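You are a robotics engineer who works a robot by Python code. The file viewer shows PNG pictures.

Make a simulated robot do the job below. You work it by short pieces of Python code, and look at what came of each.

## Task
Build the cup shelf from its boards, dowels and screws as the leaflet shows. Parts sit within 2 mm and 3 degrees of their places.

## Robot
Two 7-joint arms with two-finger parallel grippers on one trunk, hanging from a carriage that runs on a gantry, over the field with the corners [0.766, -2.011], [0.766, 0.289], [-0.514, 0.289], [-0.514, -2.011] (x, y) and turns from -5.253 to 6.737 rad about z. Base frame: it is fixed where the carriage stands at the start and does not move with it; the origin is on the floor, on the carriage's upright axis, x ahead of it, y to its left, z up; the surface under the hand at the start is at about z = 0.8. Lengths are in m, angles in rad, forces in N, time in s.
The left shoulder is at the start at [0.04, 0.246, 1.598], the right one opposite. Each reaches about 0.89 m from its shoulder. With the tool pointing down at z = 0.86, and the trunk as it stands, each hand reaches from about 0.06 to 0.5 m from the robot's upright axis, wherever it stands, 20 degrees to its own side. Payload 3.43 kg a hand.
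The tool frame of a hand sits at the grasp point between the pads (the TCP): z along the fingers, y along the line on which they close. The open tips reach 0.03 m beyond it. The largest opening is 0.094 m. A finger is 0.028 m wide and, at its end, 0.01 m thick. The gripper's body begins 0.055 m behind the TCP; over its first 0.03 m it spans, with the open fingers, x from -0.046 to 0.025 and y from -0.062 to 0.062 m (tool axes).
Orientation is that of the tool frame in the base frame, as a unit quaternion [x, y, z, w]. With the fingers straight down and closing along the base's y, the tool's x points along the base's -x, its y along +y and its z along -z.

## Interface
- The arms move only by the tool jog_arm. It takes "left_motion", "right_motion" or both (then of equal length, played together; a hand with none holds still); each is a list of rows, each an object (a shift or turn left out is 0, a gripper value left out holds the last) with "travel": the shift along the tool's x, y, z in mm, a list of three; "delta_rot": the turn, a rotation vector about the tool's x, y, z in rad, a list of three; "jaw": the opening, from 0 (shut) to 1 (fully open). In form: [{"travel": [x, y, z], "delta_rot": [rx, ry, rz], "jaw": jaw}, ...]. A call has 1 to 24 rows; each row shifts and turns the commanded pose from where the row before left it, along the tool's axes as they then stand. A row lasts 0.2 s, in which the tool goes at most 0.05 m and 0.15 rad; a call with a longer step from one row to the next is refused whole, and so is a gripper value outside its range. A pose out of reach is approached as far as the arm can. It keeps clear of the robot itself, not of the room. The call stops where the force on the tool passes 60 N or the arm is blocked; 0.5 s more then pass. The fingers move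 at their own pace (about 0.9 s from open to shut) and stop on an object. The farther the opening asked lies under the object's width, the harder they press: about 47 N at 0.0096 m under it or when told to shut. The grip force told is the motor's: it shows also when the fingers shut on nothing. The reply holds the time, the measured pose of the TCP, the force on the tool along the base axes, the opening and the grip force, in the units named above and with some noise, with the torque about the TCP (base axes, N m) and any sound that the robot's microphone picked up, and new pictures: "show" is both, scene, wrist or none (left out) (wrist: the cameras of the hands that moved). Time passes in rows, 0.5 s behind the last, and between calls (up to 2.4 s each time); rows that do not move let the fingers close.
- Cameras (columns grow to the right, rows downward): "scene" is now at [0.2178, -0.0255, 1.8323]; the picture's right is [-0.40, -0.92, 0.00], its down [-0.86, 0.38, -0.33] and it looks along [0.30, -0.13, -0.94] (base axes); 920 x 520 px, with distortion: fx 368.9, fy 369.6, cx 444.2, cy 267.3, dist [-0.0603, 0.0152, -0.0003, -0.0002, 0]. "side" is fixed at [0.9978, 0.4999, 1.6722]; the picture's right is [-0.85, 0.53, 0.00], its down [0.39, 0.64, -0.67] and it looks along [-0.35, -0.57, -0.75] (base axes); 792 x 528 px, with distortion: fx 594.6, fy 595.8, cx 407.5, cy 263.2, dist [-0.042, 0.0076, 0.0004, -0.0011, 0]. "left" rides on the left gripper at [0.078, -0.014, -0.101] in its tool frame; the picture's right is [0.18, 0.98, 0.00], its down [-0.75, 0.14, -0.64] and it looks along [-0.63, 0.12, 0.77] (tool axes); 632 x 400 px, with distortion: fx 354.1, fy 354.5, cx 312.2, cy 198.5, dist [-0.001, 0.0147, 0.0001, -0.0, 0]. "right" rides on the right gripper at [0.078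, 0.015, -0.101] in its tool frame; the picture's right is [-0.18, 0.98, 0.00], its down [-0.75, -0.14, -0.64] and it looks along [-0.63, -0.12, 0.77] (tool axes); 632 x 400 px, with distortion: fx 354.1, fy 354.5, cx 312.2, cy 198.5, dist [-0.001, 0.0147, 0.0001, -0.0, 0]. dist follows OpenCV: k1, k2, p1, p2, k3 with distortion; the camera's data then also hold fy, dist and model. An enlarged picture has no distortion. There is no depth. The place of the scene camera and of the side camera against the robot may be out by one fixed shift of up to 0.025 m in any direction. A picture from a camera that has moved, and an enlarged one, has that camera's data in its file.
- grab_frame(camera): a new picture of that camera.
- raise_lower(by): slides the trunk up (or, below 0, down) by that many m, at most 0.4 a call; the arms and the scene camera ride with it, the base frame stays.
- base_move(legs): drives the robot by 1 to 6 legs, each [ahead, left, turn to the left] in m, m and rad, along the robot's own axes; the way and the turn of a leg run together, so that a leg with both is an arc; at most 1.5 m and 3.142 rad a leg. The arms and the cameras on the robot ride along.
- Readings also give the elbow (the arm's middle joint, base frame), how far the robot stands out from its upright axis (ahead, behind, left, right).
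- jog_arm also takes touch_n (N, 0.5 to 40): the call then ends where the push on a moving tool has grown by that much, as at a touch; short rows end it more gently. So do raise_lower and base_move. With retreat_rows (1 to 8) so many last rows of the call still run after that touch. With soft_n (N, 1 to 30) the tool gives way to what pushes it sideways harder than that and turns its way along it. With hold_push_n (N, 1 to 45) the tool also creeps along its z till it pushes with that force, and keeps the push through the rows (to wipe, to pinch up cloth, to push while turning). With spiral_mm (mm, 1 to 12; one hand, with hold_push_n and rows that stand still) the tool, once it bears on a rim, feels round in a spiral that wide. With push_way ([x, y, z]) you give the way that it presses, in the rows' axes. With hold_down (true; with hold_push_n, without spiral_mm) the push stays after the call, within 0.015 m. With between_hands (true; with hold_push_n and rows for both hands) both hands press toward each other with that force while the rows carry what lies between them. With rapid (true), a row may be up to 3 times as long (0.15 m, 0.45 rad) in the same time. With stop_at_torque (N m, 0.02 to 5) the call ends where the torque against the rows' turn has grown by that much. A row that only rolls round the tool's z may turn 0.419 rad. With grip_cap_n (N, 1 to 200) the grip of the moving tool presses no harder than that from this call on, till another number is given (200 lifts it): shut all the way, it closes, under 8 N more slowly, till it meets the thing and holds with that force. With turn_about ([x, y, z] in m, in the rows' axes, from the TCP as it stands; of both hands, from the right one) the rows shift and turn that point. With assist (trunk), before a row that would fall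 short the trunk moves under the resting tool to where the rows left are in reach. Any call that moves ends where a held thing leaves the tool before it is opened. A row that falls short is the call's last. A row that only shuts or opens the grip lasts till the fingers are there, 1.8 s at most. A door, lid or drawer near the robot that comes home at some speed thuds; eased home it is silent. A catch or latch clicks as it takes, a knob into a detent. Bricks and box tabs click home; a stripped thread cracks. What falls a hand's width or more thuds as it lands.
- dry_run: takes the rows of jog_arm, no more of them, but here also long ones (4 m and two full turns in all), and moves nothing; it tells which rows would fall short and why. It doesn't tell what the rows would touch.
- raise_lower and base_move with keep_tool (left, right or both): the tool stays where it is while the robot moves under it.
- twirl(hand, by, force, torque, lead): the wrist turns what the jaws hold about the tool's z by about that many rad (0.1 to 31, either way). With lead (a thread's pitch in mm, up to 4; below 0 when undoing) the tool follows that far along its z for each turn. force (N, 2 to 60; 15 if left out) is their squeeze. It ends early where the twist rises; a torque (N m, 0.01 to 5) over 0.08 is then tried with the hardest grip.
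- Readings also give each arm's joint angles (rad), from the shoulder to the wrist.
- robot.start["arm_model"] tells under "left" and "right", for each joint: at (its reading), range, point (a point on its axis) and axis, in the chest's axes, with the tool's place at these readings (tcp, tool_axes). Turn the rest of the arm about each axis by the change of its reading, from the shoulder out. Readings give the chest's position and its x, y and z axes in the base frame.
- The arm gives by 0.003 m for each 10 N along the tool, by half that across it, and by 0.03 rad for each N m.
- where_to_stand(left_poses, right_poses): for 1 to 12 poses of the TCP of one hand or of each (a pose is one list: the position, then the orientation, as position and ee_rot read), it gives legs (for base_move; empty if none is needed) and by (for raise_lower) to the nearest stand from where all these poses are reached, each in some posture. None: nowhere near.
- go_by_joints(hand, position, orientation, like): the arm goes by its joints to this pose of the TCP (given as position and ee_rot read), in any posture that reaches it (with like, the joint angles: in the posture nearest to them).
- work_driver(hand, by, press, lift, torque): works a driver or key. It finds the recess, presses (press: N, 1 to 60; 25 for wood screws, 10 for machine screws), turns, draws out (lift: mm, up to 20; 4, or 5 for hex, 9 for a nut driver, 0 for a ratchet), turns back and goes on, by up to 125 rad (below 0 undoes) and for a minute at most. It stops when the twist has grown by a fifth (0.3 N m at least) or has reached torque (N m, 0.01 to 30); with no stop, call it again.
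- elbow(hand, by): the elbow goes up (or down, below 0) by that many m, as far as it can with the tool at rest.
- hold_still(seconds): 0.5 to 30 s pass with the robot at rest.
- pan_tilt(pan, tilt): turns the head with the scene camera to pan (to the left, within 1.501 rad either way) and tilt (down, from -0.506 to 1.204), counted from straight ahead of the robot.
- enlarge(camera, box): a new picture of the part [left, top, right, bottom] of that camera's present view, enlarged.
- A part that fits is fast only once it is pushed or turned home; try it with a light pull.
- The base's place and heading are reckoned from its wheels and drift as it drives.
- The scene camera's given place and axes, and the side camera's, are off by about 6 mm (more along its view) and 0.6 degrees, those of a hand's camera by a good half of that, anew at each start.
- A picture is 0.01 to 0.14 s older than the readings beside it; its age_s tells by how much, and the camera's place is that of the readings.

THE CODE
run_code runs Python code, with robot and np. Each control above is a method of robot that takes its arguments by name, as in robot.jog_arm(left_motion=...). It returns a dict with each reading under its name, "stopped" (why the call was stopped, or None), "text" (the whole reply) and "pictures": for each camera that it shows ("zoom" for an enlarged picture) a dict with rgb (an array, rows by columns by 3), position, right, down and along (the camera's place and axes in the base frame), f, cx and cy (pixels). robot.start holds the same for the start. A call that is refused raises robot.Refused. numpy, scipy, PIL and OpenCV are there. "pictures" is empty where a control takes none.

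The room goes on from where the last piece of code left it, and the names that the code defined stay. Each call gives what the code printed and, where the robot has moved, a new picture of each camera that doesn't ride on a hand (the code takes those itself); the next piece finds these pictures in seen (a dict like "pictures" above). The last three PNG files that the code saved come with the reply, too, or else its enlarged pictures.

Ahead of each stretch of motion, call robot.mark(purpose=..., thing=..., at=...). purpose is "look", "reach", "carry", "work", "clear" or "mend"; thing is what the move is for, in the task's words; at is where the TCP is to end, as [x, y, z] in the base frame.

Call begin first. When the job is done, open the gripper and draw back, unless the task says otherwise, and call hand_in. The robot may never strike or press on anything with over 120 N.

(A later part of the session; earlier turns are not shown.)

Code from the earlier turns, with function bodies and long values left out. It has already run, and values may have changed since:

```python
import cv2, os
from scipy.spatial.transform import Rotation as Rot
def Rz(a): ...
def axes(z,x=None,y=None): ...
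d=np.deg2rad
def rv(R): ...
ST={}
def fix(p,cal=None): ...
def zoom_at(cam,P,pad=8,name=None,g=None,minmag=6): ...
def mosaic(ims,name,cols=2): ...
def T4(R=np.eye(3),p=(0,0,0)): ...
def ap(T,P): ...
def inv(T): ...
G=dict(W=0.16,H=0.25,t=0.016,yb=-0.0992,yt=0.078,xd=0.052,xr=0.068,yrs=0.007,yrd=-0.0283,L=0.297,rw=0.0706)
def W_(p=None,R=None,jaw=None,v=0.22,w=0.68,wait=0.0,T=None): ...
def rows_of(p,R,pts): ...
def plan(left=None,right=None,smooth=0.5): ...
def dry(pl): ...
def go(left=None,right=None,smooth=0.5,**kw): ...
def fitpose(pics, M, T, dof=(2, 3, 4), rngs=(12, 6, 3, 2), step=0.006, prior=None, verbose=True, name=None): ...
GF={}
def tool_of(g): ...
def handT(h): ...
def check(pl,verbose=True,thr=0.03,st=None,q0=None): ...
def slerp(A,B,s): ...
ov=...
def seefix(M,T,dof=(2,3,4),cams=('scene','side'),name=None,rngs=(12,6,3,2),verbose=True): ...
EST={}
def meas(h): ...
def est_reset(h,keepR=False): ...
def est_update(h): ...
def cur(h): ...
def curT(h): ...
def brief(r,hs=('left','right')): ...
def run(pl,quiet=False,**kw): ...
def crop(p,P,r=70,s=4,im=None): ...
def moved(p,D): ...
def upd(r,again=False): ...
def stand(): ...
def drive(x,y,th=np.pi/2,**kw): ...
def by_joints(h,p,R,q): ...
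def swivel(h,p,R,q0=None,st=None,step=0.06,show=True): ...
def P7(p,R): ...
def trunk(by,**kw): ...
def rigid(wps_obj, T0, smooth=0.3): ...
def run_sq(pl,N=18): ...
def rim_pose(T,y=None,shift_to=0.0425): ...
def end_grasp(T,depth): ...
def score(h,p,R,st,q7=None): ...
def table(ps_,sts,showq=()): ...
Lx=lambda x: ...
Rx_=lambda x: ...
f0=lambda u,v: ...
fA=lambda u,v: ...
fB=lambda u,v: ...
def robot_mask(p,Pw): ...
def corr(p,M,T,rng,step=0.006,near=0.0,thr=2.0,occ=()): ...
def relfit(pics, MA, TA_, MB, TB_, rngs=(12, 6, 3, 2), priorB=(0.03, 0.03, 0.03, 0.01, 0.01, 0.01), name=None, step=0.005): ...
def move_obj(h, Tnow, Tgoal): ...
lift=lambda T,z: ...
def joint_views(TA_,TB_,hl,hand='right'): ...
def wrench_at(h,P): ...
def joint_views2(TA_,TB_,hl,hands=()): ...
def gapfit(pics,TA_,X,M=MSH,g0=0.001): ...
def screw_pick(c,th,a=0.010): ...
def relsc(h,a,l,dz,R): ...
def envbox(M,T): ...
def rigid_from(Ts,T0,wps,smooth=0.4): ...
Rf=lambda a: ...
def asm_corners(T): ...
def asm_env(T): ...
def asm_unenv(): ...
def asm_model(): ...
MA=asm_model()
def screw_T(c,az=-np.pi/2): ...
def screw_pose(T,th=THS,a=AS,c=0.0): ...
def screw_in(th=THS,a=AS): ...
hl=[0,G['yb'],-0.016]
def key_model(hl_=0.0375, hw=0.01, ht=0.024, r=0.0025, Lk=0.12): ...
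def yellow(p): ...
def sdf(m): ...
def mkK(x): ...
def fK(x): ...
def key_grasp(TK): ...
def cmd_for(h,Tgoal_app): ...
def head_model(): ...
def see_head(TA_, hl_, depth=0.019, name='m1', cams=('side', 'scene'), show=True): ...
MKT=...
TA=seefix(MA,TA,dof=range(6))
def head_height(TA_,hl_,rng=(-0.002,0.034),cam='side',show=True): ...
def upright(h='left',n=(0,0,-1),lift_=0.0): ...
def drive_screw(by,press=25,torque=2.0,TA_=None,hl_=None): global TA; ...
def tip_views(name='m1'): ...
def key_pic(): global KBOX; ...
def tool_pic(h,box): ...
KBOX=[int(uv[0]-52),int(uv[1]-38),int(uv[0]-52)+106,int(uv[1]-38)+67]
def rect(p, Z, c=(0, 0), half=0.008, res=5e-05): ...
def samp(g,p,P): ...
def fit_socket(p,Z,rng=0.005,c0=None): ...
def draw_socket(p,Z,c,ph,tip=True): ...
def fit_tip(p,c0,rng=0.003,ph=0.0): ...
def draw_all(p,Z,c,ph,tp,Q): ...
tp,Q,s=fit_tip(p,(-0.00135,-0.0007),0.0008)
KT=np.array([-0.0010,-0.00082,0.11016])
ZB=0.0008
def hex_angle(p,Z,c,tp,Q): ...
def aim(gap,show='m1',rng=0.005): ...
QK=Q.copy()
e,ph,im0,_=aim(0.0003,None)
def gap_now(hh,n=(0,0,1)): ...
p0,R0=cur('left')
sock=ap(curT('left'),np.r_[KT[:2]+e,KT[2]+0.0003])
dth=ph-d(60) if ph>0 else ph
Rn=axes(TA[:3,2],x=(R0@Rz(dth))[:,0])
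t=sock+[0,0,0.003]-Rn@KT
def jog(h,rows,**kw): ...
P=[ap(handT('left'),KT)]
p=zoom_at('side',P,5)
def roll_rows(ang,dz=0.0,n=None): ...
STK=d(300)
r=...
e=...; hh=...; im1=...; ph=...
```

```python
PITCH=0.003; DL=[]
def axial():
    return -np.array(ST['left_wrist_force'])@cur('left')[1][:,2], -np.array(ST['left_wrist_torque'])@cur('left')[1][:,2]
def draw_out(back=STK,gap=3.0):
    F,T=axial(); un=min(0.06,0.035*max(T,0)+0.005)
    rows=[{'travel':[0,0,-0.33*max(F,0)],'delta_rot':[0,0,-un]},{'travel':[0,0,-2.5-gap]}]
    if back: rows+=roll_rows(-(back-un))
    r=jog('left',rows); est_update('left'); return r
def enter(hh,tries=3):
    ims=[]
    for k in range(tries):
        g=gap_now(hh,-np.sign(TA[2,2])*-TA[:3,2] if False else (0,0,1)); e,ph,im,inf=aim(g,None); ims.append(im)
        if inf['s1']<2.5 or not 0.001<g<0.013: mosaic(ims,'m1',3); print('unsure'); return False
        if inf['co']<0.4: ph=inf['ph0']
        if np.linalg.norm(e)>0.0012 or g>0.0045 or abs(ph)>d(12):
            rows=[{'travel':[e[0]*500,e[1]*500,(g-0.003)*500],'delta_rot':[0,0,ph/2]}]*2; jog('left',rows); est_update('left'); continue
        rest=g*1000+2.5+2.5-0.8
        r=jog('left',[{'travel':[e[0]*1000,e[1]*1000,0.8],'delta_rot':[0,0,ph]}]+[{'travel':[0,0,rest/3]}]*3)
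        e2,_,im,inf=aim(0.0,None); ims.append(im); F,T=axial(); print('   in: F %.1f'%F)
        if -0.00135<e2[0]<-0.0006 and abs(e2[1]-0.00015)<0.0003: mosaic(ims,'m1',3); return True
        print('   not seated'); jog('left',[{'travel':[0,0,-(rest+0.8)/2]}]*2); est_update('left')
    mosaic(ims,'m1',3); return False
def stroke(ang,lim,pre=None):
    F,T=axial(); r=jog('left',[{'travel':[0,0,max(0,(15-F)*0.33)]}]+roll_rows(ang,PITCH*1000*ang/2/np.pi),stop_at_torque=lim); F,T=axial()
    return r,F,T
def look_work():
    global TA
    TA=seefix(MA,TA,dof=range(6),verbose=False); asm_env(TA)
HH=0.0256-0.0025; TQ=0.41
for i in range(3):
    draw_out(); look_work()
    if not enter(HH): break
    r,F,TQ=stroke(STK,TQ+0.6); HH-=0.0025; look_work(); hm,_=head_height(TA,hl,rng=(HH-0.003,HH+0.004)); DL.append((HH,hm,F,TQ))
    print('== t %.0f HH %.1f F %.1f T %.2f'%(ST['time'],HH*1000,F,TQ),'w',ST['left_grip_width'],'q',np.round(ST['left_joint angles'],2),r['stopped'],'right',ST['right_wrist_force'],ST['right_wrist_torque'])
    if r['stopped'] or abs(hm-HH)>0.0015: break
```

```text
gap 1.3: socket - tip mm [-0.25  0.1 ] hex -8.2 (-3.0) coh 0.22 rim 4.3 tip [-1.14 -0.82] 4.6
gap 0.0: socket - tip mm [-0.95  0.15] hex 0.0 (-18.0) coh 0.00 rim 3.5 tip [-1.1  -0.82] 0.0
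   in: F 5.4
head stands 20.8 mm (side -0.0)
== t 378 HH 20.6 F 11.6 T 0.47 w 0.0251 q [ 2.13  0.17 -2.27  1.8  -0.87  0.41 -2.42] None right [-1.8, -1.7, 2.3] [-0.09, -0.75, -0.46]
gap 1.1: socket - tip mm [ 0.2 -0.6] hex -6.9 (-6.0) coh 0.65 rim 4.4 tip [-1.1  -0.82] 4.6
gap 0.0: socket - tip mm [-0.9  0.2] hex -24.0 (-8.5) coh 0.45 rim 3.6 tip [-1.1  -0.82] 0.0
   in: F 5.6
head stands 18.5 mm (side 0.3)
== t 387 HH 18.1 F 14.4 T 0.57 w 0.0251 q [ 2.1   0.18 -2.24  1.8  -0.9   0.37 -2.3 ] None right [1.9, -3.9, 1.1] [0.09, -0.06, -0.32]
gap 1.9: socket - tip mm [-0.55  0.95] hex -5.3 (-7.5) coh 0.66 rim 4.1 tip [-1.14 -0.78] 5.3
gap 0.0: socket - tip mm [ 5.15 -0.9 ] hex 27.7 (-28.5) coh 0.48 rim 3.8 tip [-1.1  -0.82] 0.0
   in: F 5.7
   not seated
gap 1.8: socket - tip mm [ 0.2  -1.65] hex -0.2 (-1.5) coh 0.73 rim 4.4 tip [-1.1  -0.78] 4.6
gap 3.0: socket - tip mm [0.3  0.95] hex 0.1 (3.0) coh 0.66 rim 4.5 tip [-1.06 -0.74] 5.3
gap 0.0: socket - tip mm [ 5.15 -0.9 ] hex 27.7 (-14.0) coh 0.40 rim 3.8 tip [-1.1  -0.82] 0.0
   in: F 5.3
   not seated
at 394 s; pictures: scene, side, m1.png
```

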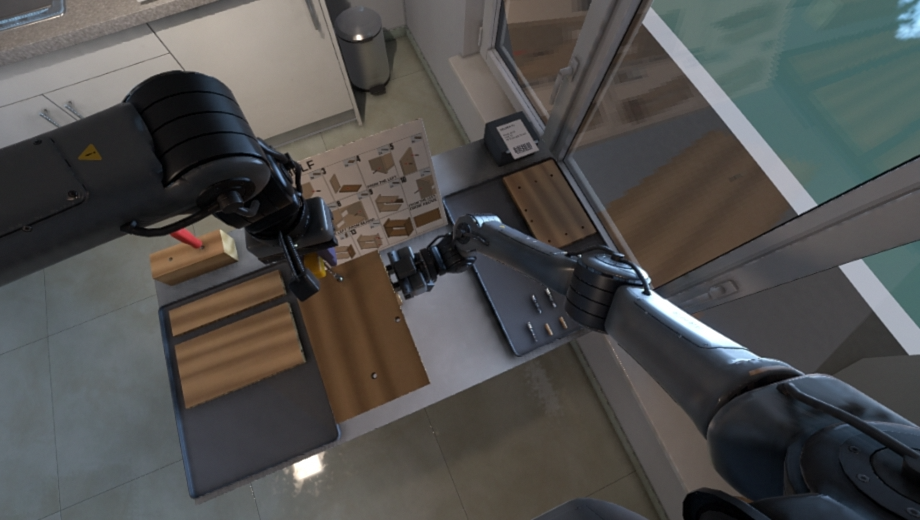

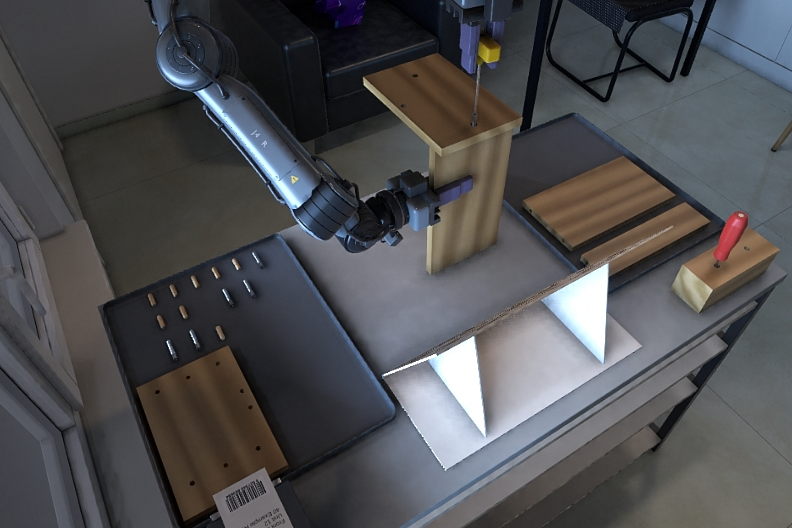

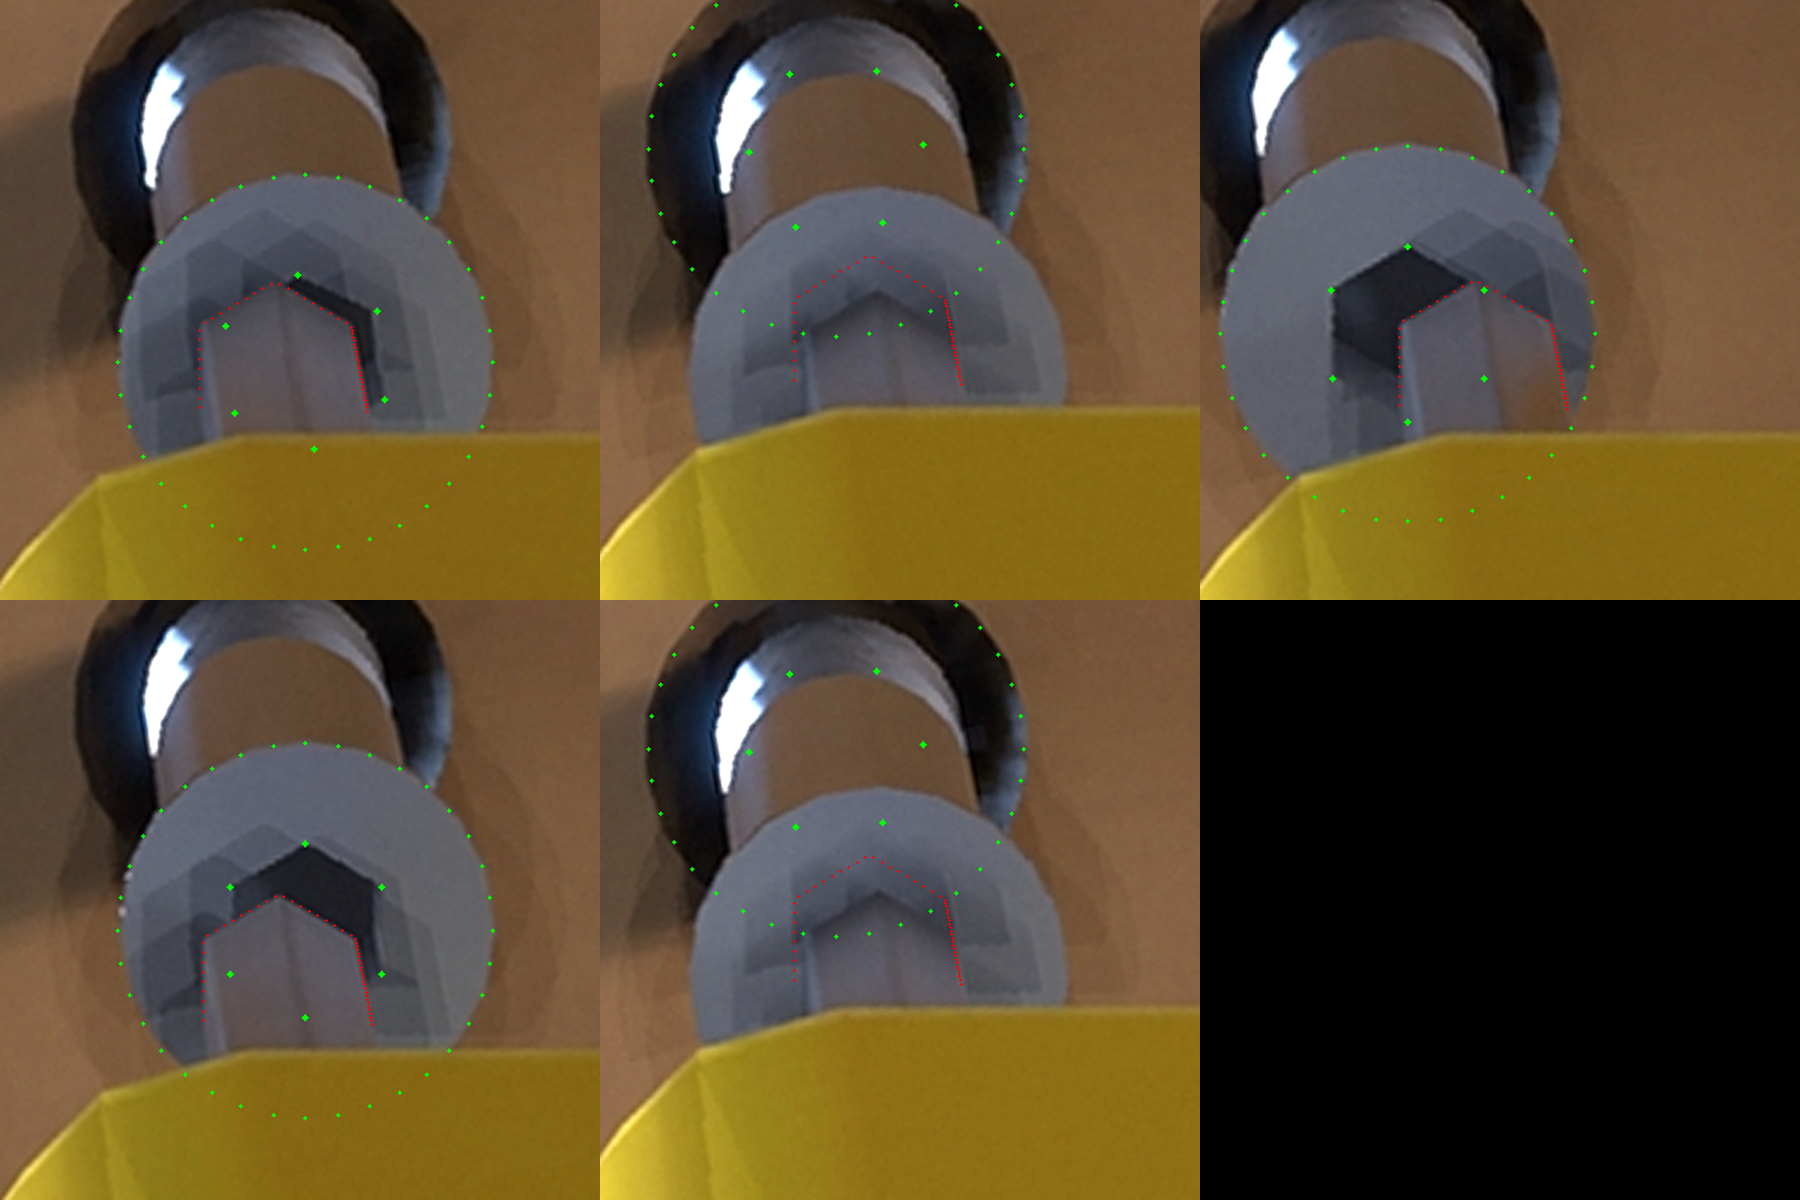

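```python
PLAY=d(6)
def draw_out(back=STK+PLAY,gap=3.8):
    F,T=axial(); un=min(0.06,0.035*max(T,0)+0.01)
    rows=[{'travel':[0,0,-0.33*max(F,0)],'delta_rot':[0,0,-un]},{'travel':[0,0,-2.5-gap]}]
    if back: rows+=roll_rows(-(back-un))
    r=jog('left',rows); est_update('left'); return r
def enter(hh,tries=3,rng=0.0028):
    ims=[]
    for k in range(tries):
        g=gap_now(hh); e,ph,im,inf=aim(g,None,rng); ims.append(im)
        if inf['s1']<2.5 or not 0.0005<g<0.013 or np.abs(e).max()>rng: mosaic(ims,'m1',3); print('unsure'); return False
        if inf['co']<0.4: ph=inf['ph0']
        if np.linalg.norm(e)>0.0018 or g>0.005 or abs(ph)>d(12):
            rows=[{'travel':[e[0]*500,e[1]*500,(g-0.003)*500],'delta_rot':[0,0,ph/2]}]*2; jog('left',rows); est_update('left'); continue
        rest=g*1000+2.5+2.5-0.5
        r=jog('left',[{'travel':[e[0]*1000,e[1]*1000,0.5],'delta_rot':[0,0,ph]}]+[{'travel':[0,0,rest/3]}]*3)
        e2,_,im,inf=aim(0.0,None,0.0016); ims.append(im); F,T=axial()
        if -0.00135<e2[0]<-0.0006 and abs(e2[1]-0.00015)<0.0003: mosaic(ims,'m1',3); return True
        print('   not seated?'); break
    mosaic(ims,'m1',3); return False
def full_stroke():
    global HH,TQ
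    ang=STK+PLAY+np.clip(ST['left_joint angles'][6]-2.6,-0.3,0.3)
    r,F,TQ=stroke(ang,TQ+0.6); HH-=PITCH*(ang-PLAY)/2/np.pi; look_work(); hm,_=head_height(TA,hl,rng=(HH-0.003,HH+0.004)); DL.append((HH,hm,F,TQ))
    print('== t %.0f HH %.1f F %.1f T %.2f'%(ST['time'],HH*1000,F,TQ),'w',ST['left_grip_width'],'q',np.round(ST['left_joint angles'],2),r['stopped'],'right',ST['right_wrist_force'],ST['right_wrist_torque'])
    return not r['stopped'] and abs(hm-HH)<0.0015
ok=enter(HH) and full_stroke()
while ok and HH>0.0085:
    draw_out(); look_work(); ok=enter(HH) and full_stroke()
print(ok,HH)
```

```text
gap 2.9: socket - tip mm [-0.55 -0.55] hex -2.6 (1.5) coh 0.70 rim 4.4 tip [-1.14 -0.7 ] 4.5
gap 0.0: socket - tip mm [-0.95  0.25] hex 18.0 (-8.0) coh 0.67 rim 3.7 tip [-1.1  -0.82] 0.0
head stands 15.9 mm (side 0.3)
== t 400 HH 15.5 F 11.2 T 0.65 w 0.0251 q [ 2.12  0.16 -2.28  1.8  -0.86  0.39 -2.54] None right [2.9, -2.4, 0.6] [0.06, 0.64, -0.53]
gap 1.7: socket - tip mm [1.9 0.1] hex -0.1 (1.0) coh 0.68 rim 5.0 tip [-1.1  -0.74] 5.0
gap 3.0: socket - tip mm [-0.6  -0.55] hex -1.2 (0.0) coh 0.65 rim 4.5 tip [-1.1 -0.7] 4.6
gap 0.0: socket - tip mm [-0.9  0.3] hex 18.5 (-5.5) coh 0.38 rim 3.7 tip [-1.1  -0.82] 0.0
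head stands 13.3 mm (side -0.0)
== t 409 HH 12.9 F 14.1 T 0.73 w 0.0251 q [ 2.13  0.15 -2.29  1.81 -0.84  0.38 -2.56] None right [1.6, -4.6, 2.2] [0.07, -0.41, -0.84]
gap 2.1: socket - tip mm [0.3 1.7] hex 1.5 (1.5) coh 0.70 rim 4.8 tip [-1.1  -0.74] 5.4
gap 0.0: socket - tip mm [-0.9   0.25] hex -14.9 (-18.0) coh 0.38 rim 3.8 tip [-1.1  -0.82] 0.0
head stands 10.9 mm (side 0.3)
== t 418 HH 10.5 F 14.3 T 0.78 w 0.0251 q [ 2.1   0.17 -2.27  1.81 -0.87  0.37 -2.57] None right [2.1, -3.2, 1.3] [0.15, 0.59, -0.4]
gap 2.3: socket - tip mm [ 0.1 -1.1] hex -2.1 (-2.0) coh 0.65 rim 4.8 tip [-1.1  -0.74] 4.9
gap 0.0: socket - tip mm [-0.9   0.25] hex 0.0 (-3.5) coh 0.00 rim 3.9 tip [-1.1  -0.82] 0.0
head stands 8.3 mm (side 0.3)
== t 426 HH 7.9 F 14.6 T 0.94 w 0.0251 q [ 2.1   0.16 -2.27  1.81 -0.88  0.36 -2.56] None right [1.1, -4.8, 1.0] [0.16, 0.49, -0.49]
True 0.007930977450436413
at 426 s; pictures: scene, side, m1.png
```

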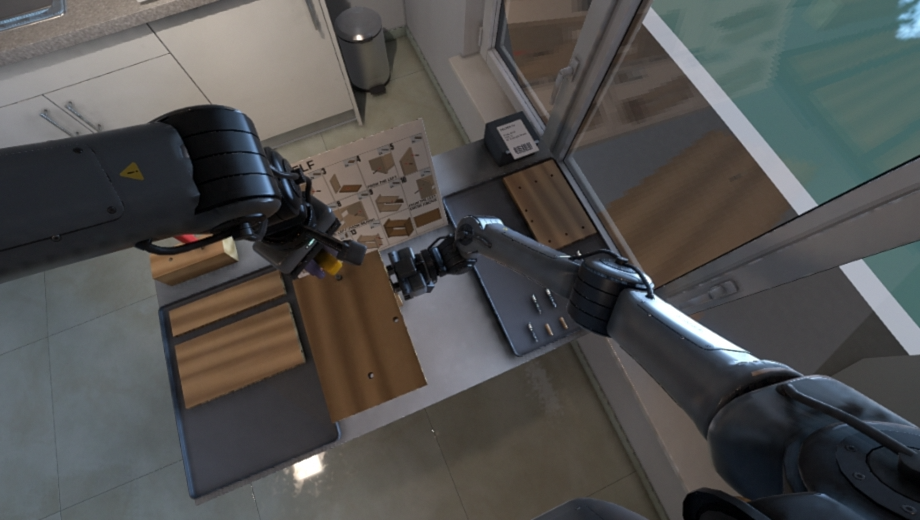

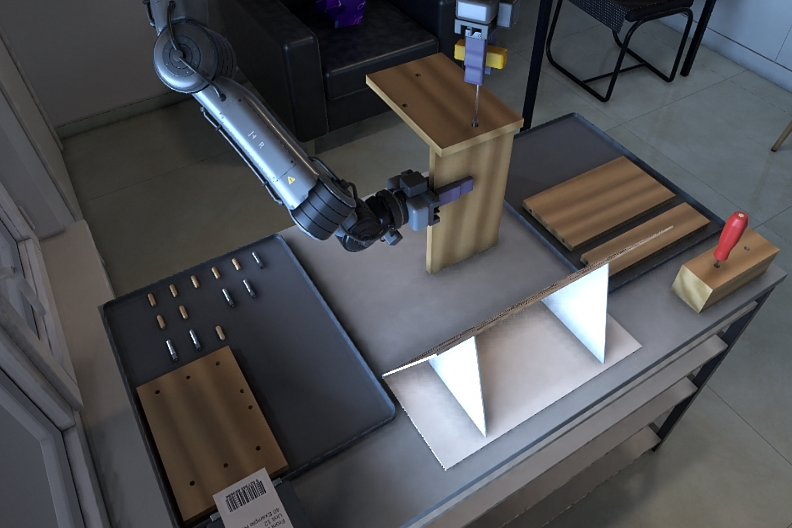

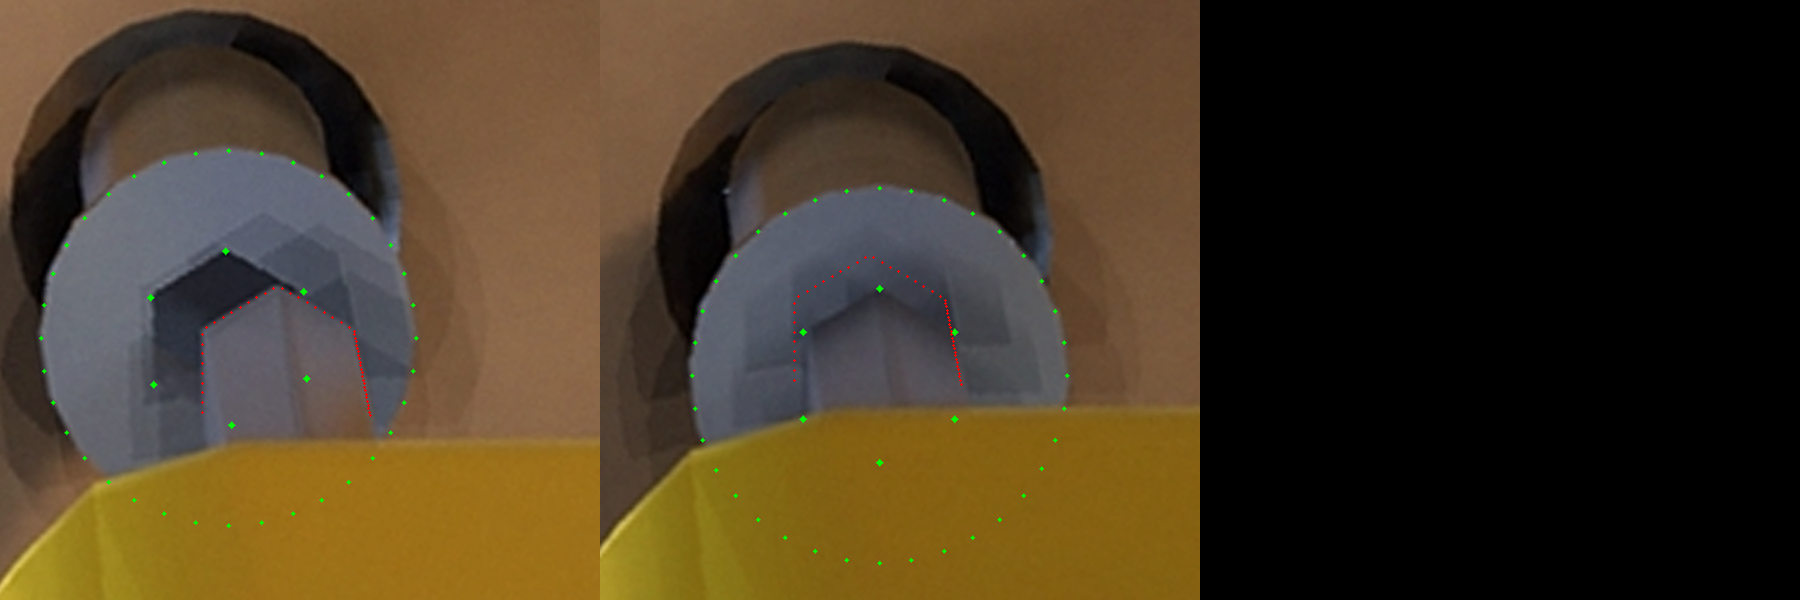

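```python
HH=0.0083
while ok and HH>0.004:
    draw_out(); look_work(); ok=enter(HH) and full_stroke()
print(ok,HH); hm,im=head_height(TA,hl,rng=(-0.002,0.008)); e,ph,im1,_=aim(0.0,None,0.0016); mosaic([im,im1],'m2')
```

```text
gap 3.0: socket - tip mm [-0.4   0.55] hex -1.4 (-1.0) coh 0.58 rim 5.0 tip [-1.1 -0.7] 4.9
gap 0.0: socket - tip mm [-0.85  0.3 ] hex 18.5 (-5.5) coh 0.26 rim 3.9 tip [-1.1  -0.82] 0.0
head stands 5.8 mm (side 0.3)
== t 435 HH 5.8 F 14.4 T 0.99 w 0.0251 q [ 2.1   0.16 -2.28  1.8  -0.86  0.36 -2.56] None right [0.8, -4.8, 2.9] [-0.03, -0.89, -1.02]
gap 2.4: socket - tip mm [0.2 0.2] hex -1.1 (-3.5) coh 0.63 rim 5.3 tip [-1.06 -0.7 ] 4.8
gap 0.0: socket - tip mm [-0.85  0.3 ] hex 10.4 (-2.5) coh 0.48 rim 4.0 tip [-1.1  -0.82] 0.0
head stands 3.3 mm (side -0.0)
== t 444 HH 3.3 F 16.9 T 1.04 w 0.0251 q [ 2.09  0.16 -2.28  1.8  -0.86  0.36 -2.55] None right [3.2, -4.0, 0.3] [0.13, 0.48, -0.68]
True 0.003283288730975351
head stands 3.4 mm (side -0.0)
gap 0.0: socket - tip mm [-0.9   0.25] hex 0.0 (-2.5) coh 0.00 rim 4.2 tip [-1.1  -0.82] 0.0
at 444 s; pictures: scene, side, m1.png, m2.png
```

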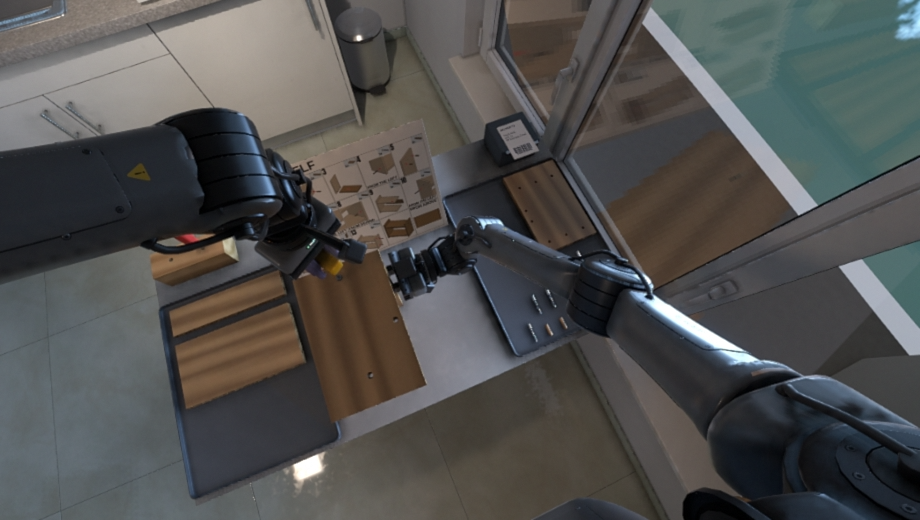

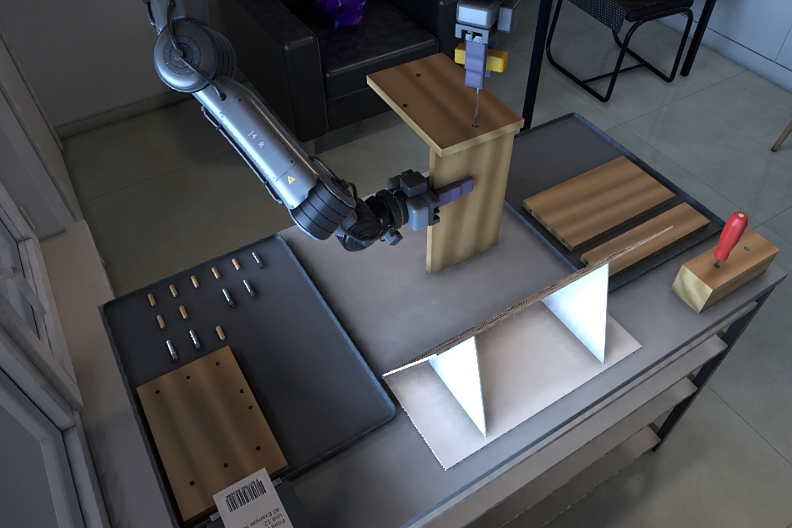

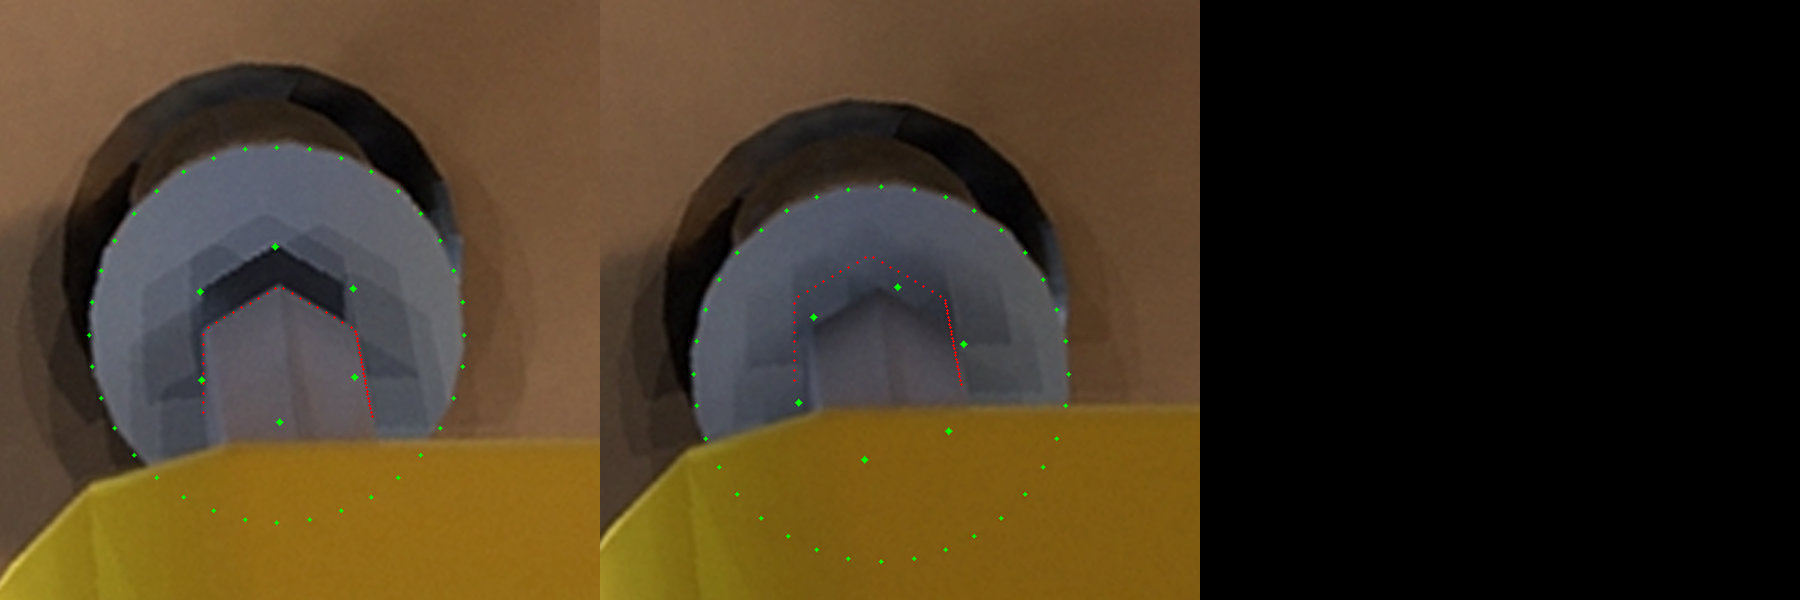

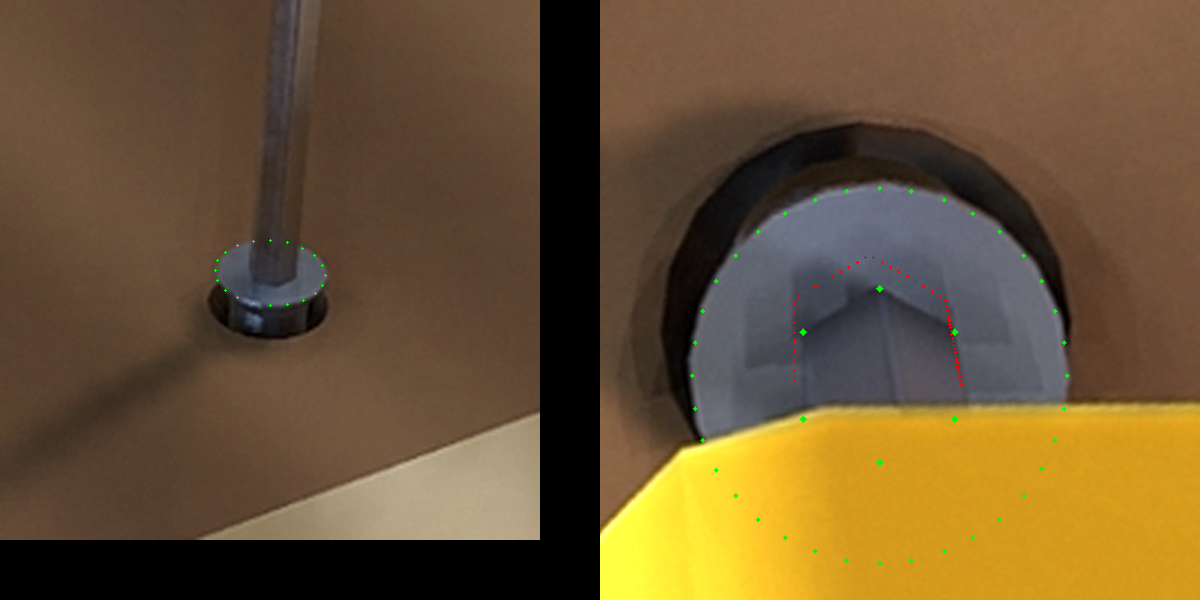

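```python
def tighten(T_run,grow=0.35,maxang=5.2,step=0.13):
    # wind up to the running torque, then turn slowly till the twist grows
    F,T=axial(); r=jog('left',[{'travel':[0,0,max(0,(17-F)*0.33)]}]+roll_rows(0.25,0.06,2)); F,T=axial(); print('   wound up F %.1f T %.2f'%(F,T)); done=0.25
    while done<maxang-0.1:
        a=min(24*step,maxang-done); R0=meas('left')[1]; lim=max(0.08,T_run+grow-T)
        r=jog('left',roll_rows(a,PITCH*1000*a/2/np.pi,int(round(a/step))),stop_at_torque=lim); F,T=axial(); got=rv(R0.T@meas('left')[1])[2]%(2*np.pi); done+=got
        print('   turned %.2f F %.1f T %.2f w %.4f'%(done,F,T,ST['left_grip_width']),[l for l in r['text'].split('\n') if 'stop' in l or 'sound' in l or 'hear' in l])
        if r['stopped']: return True,done
    return False,done
draw_out(); look_work(); ok=enter(HH) and full_stroke(); print(ok)
if ok:
    draw_out(); look_work(); ok=enter(HH)
    if ok:
        print(tighten(TQ+0.05)); look_work(); hm,im=head_height(TA,hl,rng=(-0.003,0.004)); e,ph,im1,_=aim(0.0,None,0.0016); mosaic([im,im1],'m2')
```

```text
gap 3.2: socket - tip mm [-0.35 -0.25] hex -2.9 (-1.5) coh 0.59 rim 5.2 tip [-1.1 -0.7] 4.9
gap 0.0: socket - tip mm [-0.9   0.35] hex 12.4 (1.0) coh 0.60 rim 4.1 tip [-1.1  -0.82] 0.0
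head stands 0.6 mm (side -0.0)
== t 453 HH 0.8 F 11.7 T 1.05 w 0.0256 q [ 2.09  0.16 -2.29  1.81 -0.84  0.35 -2.55] None right [2.0, -5.4, -0.6] [0.2, 0.78, -0.62]
True
gap 3.0: socket - tip mm [-0.55  0.2 ] hex -2.8 (-2.5) coh 0.59 rim 5.3 tip [-1.06 -0.7 ] 4.7
gap 0.0: socket - tip mm [-0.95  0.3 ] hex 24.5 (19.0) coh 0.24 rim 4.3 tip [-1.1  -0.82] 0.0
   wound up F 12.7 T 1.13
   turned 2.39 F -0.6 T -0.02 w 0.0255 ['stopped in row 18 (left hand): the torque grew by the amount asked; the commanded pose is now the measured one']
(True, np.float64(2.3880398566351975))
head stands 0.0 mm (side -0.0)
gap 0.0: socket - tip mm [-0.65  0.4 ] hex -6.0 (-11.0) coh 0.41 rim 4.4 tip [-1.1  -0.82] 0.0
at 462 s; pictures: scene, side, m1.png, m2.png
```

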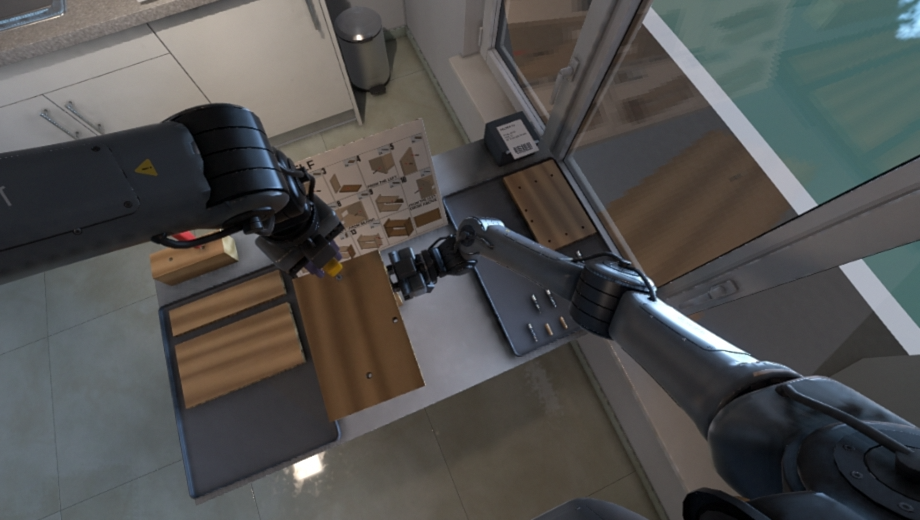

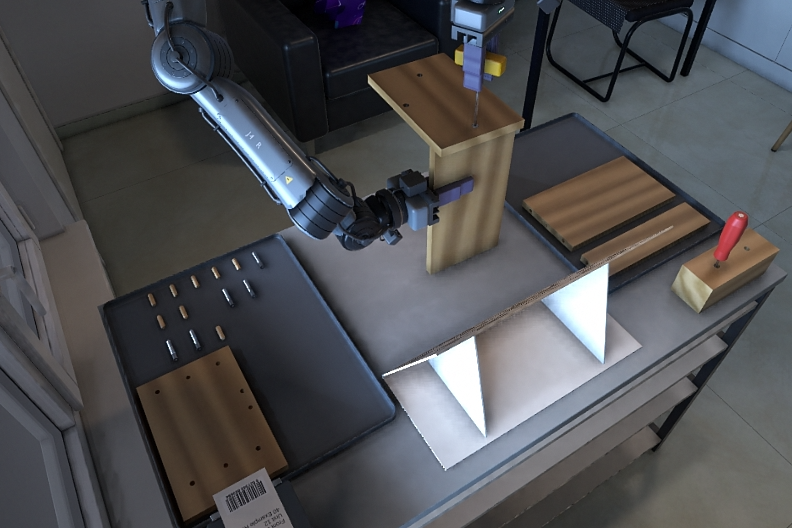

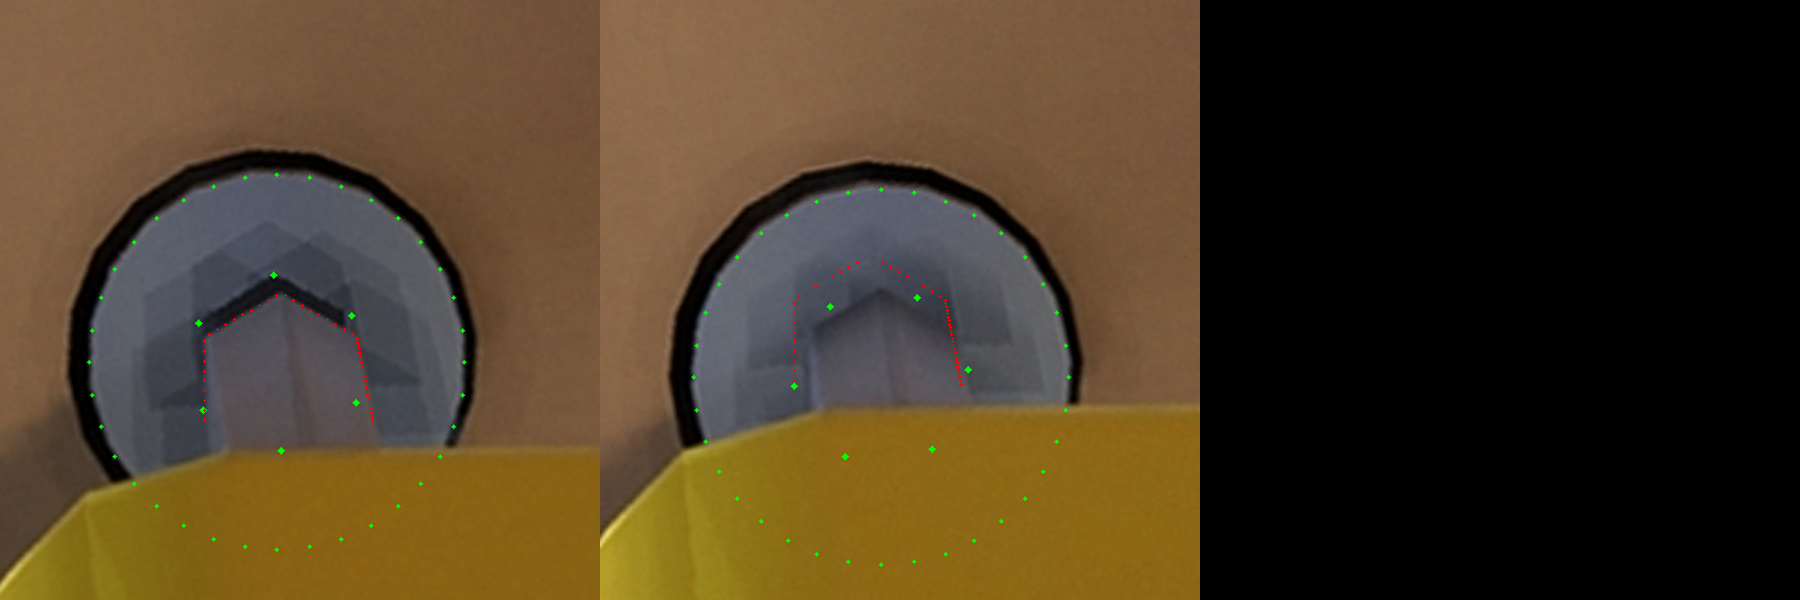

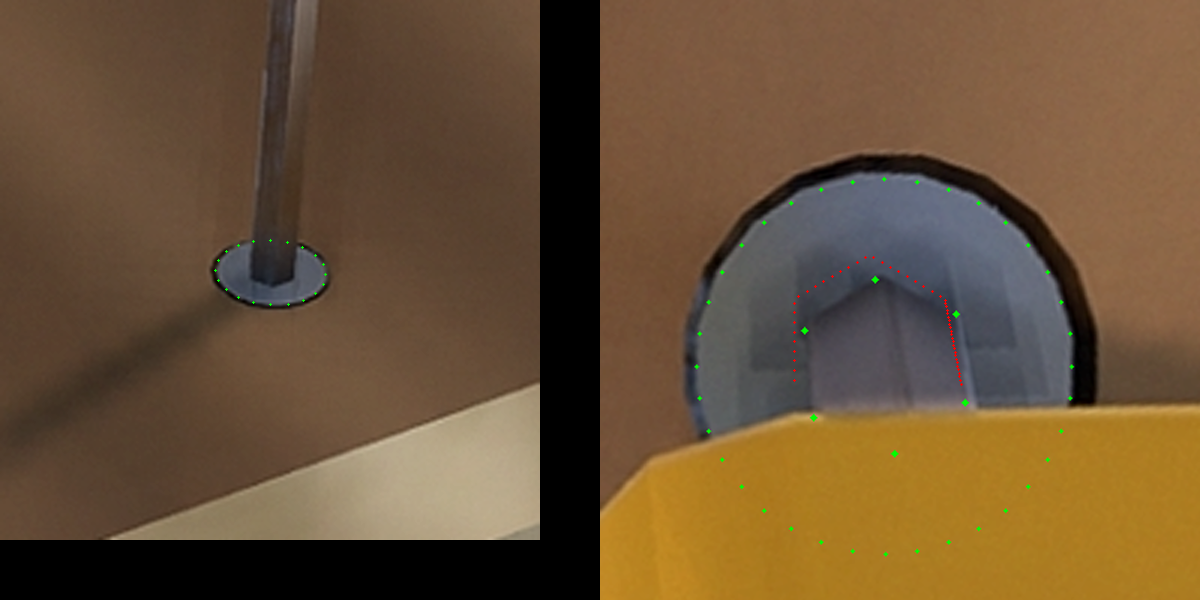

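```python
SK=[0.44,-0.355]; HK=np.array([0.0730,0.1948,0.870])
Rkv=axes((0,0,-1),x=(0,-1,0))
def key_back_plan(SK):
    s=stand(); dS=np.array([SK[0]-s[0],SK[1]-s[1],0]); p0,R0=cur('left'); t=HK+[0,0,0.03]-Rkv@KT-dS
    a=rv(R0.T@Rkv)[2]; q7=ST['left_joint angles'][6]; cands=[a-2*np.pi,a,a+2*np.pi]; a=min(cands,key=lambda v:abs(q7-v-2.6))
    mid=lambda s_: slerp(R0@Rz(a*s_),Rkv@Rz(-a*(1-s_)),s_)
    return plan(left=[W_(p0+[0,0,0.015],v=0.05),W_(p0+[-0.06,0.01,0.04],mid(0.25),w=1.2),W_(p0+[-0.17,0.04,0.02],mid(0.6),w=1.2),W_(t+[0.03,0,0.08],mid(0.9),w=1.2),W_(t,Rkv)],smooth=0.35)
est_reset('left'); pl=key_back_plan(SK)
def steps(pl,h):
    rows=rows_of(*cur(h),pl[h]); return max(np.linalg.norm(w['travel']) for w in rows),max(np.linalg.norm(w['delta_rot']) for w in rows)
print(steps(pl,'left')); rep=check(pl); r=dry(pl); print(TA)
Pj=ap(TA,[[0.08,G['yb']+0.008,0],[0.0,G['yb']+0.008,0]]); mosaic([zoom_at('right',Pj,20,g=GF['right']),zoom_at('side',ap(TA,[[0.08,G['yb'],0]]),5)],'m1')
```

```text
(np.float64(43.90137772314559), np.float64(0.23700428935791842))
left 17 rows, margin 0.23 (j5@9), short 0.000, q [ 1.36  0.68 -1.98  1.11 -1.01  0.08  2.06] elbow [ 0.13 -0.28  1.42]
  near: ['left held-sideL 0mm@0', 'left held-shA 16mm@0']
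dry: every row is in reach
[[ 0.9992 -0.039   0.0001  0.4974]
 [-0.039  -0.9992  0.001  -0.2182]
 [ 0.0001 -0.001  -1.      1.0972]
 [ 0.      0.      0.      1.    ]]
at 462 s; pictures: scene, side, m1.png
```

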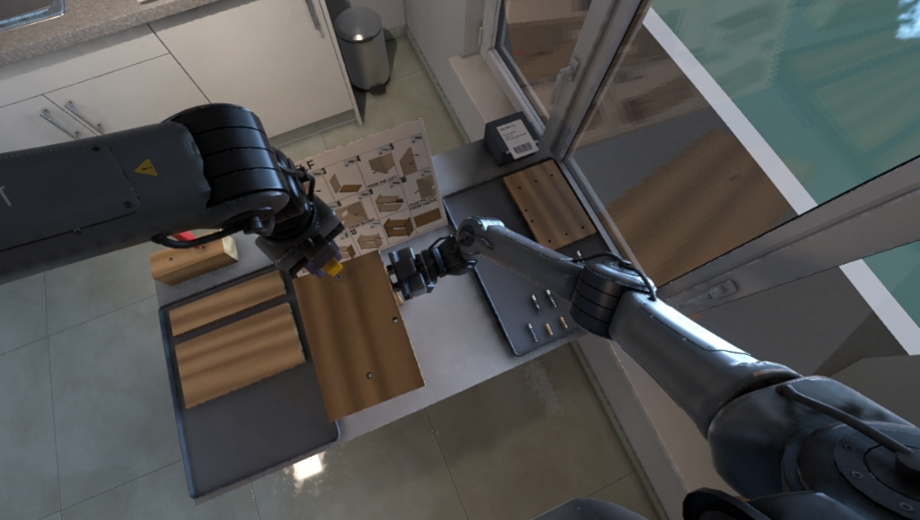

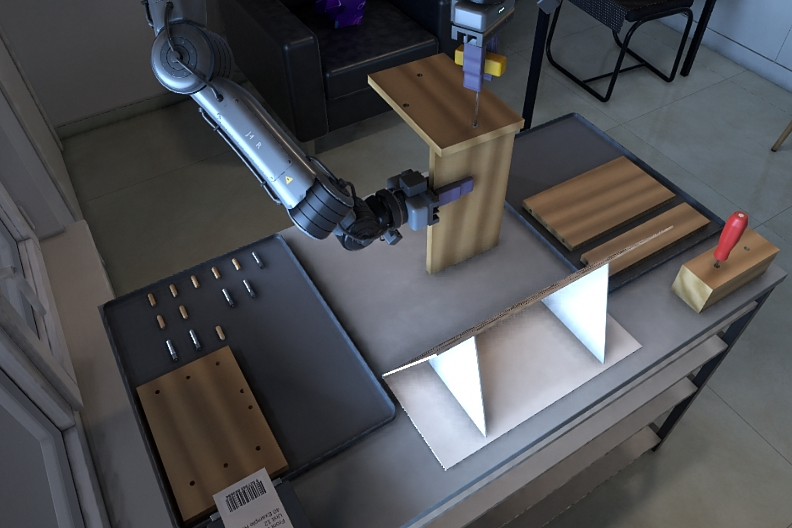

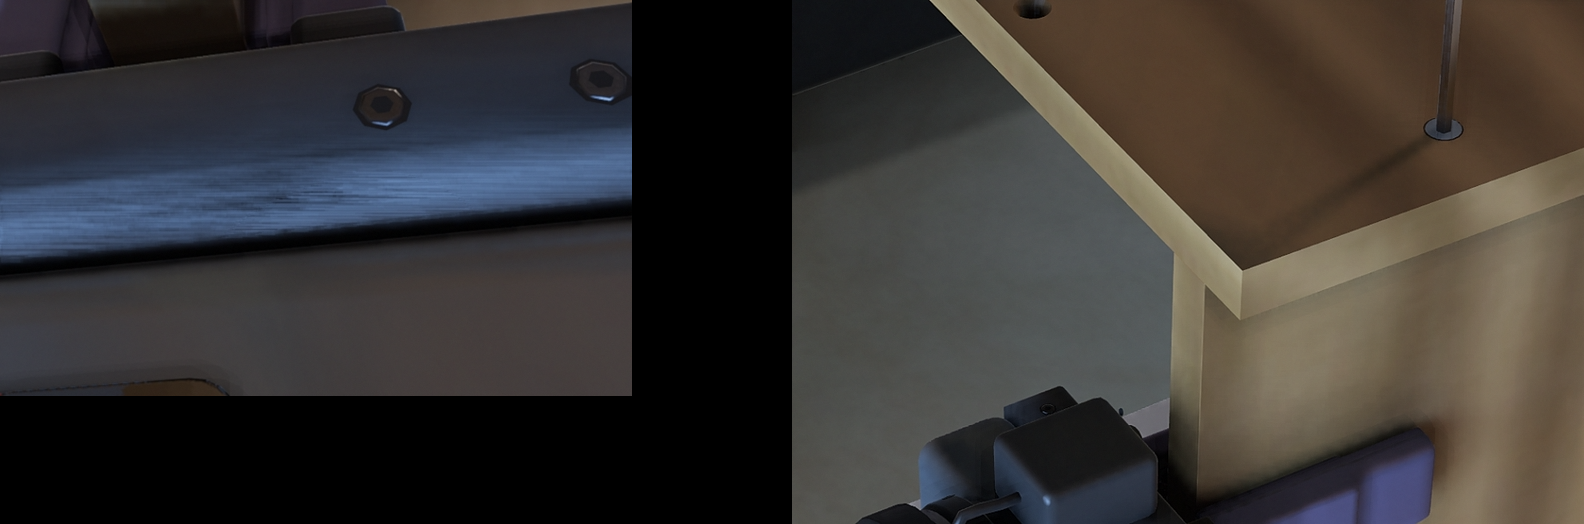

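```python
robot.mark(purpose='carry',thing='hex key',at=[0.073,0.195,0.917])
try: r=run(pl)
except robot.Refused as ex: print('refused',ex); r=None
if r and not r['stopped']:
    r=drive(SK[0],SK[1],keep_tool='right')
    def key_hole(name='m1'):
        # the block's hole seen from the hand, against the key's tip
        Th=handT('left'); p=zoom_at('left',[HK,ap(Th,KT)],25,g=GF['left']); pos,R=tool_of(p); p=moved(p,Th@inv(T4(R,pos)))
        M=dict(boxes=[],holes=[((0,0,0),0.0058,2,1)],wood=False); Ta=fitpose([p],M,T4(np.eye(3),HK),dof=(3,4),rngs=(16,8,3),verbose=False)
        ps=[zoom_at('side',[HK,ap(Th,KT)],5)]; Tt=Th@T4(np.eye(3),KT); mosaic([ov(p,(M,Ta),(MKT,Tt)),ov(ps[0],(M,T4(np.eye(3),HK)),(MKT,Tt))],name)
        e=Ta[:3,3]-ap(Th,KT); print('hole - tip mm',np.round(1000*e,1),'by pose',np.round(1000*(HK-ap(Th,KT)),1)); return e
    e=key_hole()
```

```text
refused row 4 steps farther than a row can; nothing moved
at 462 s; pictures: scene, side
```

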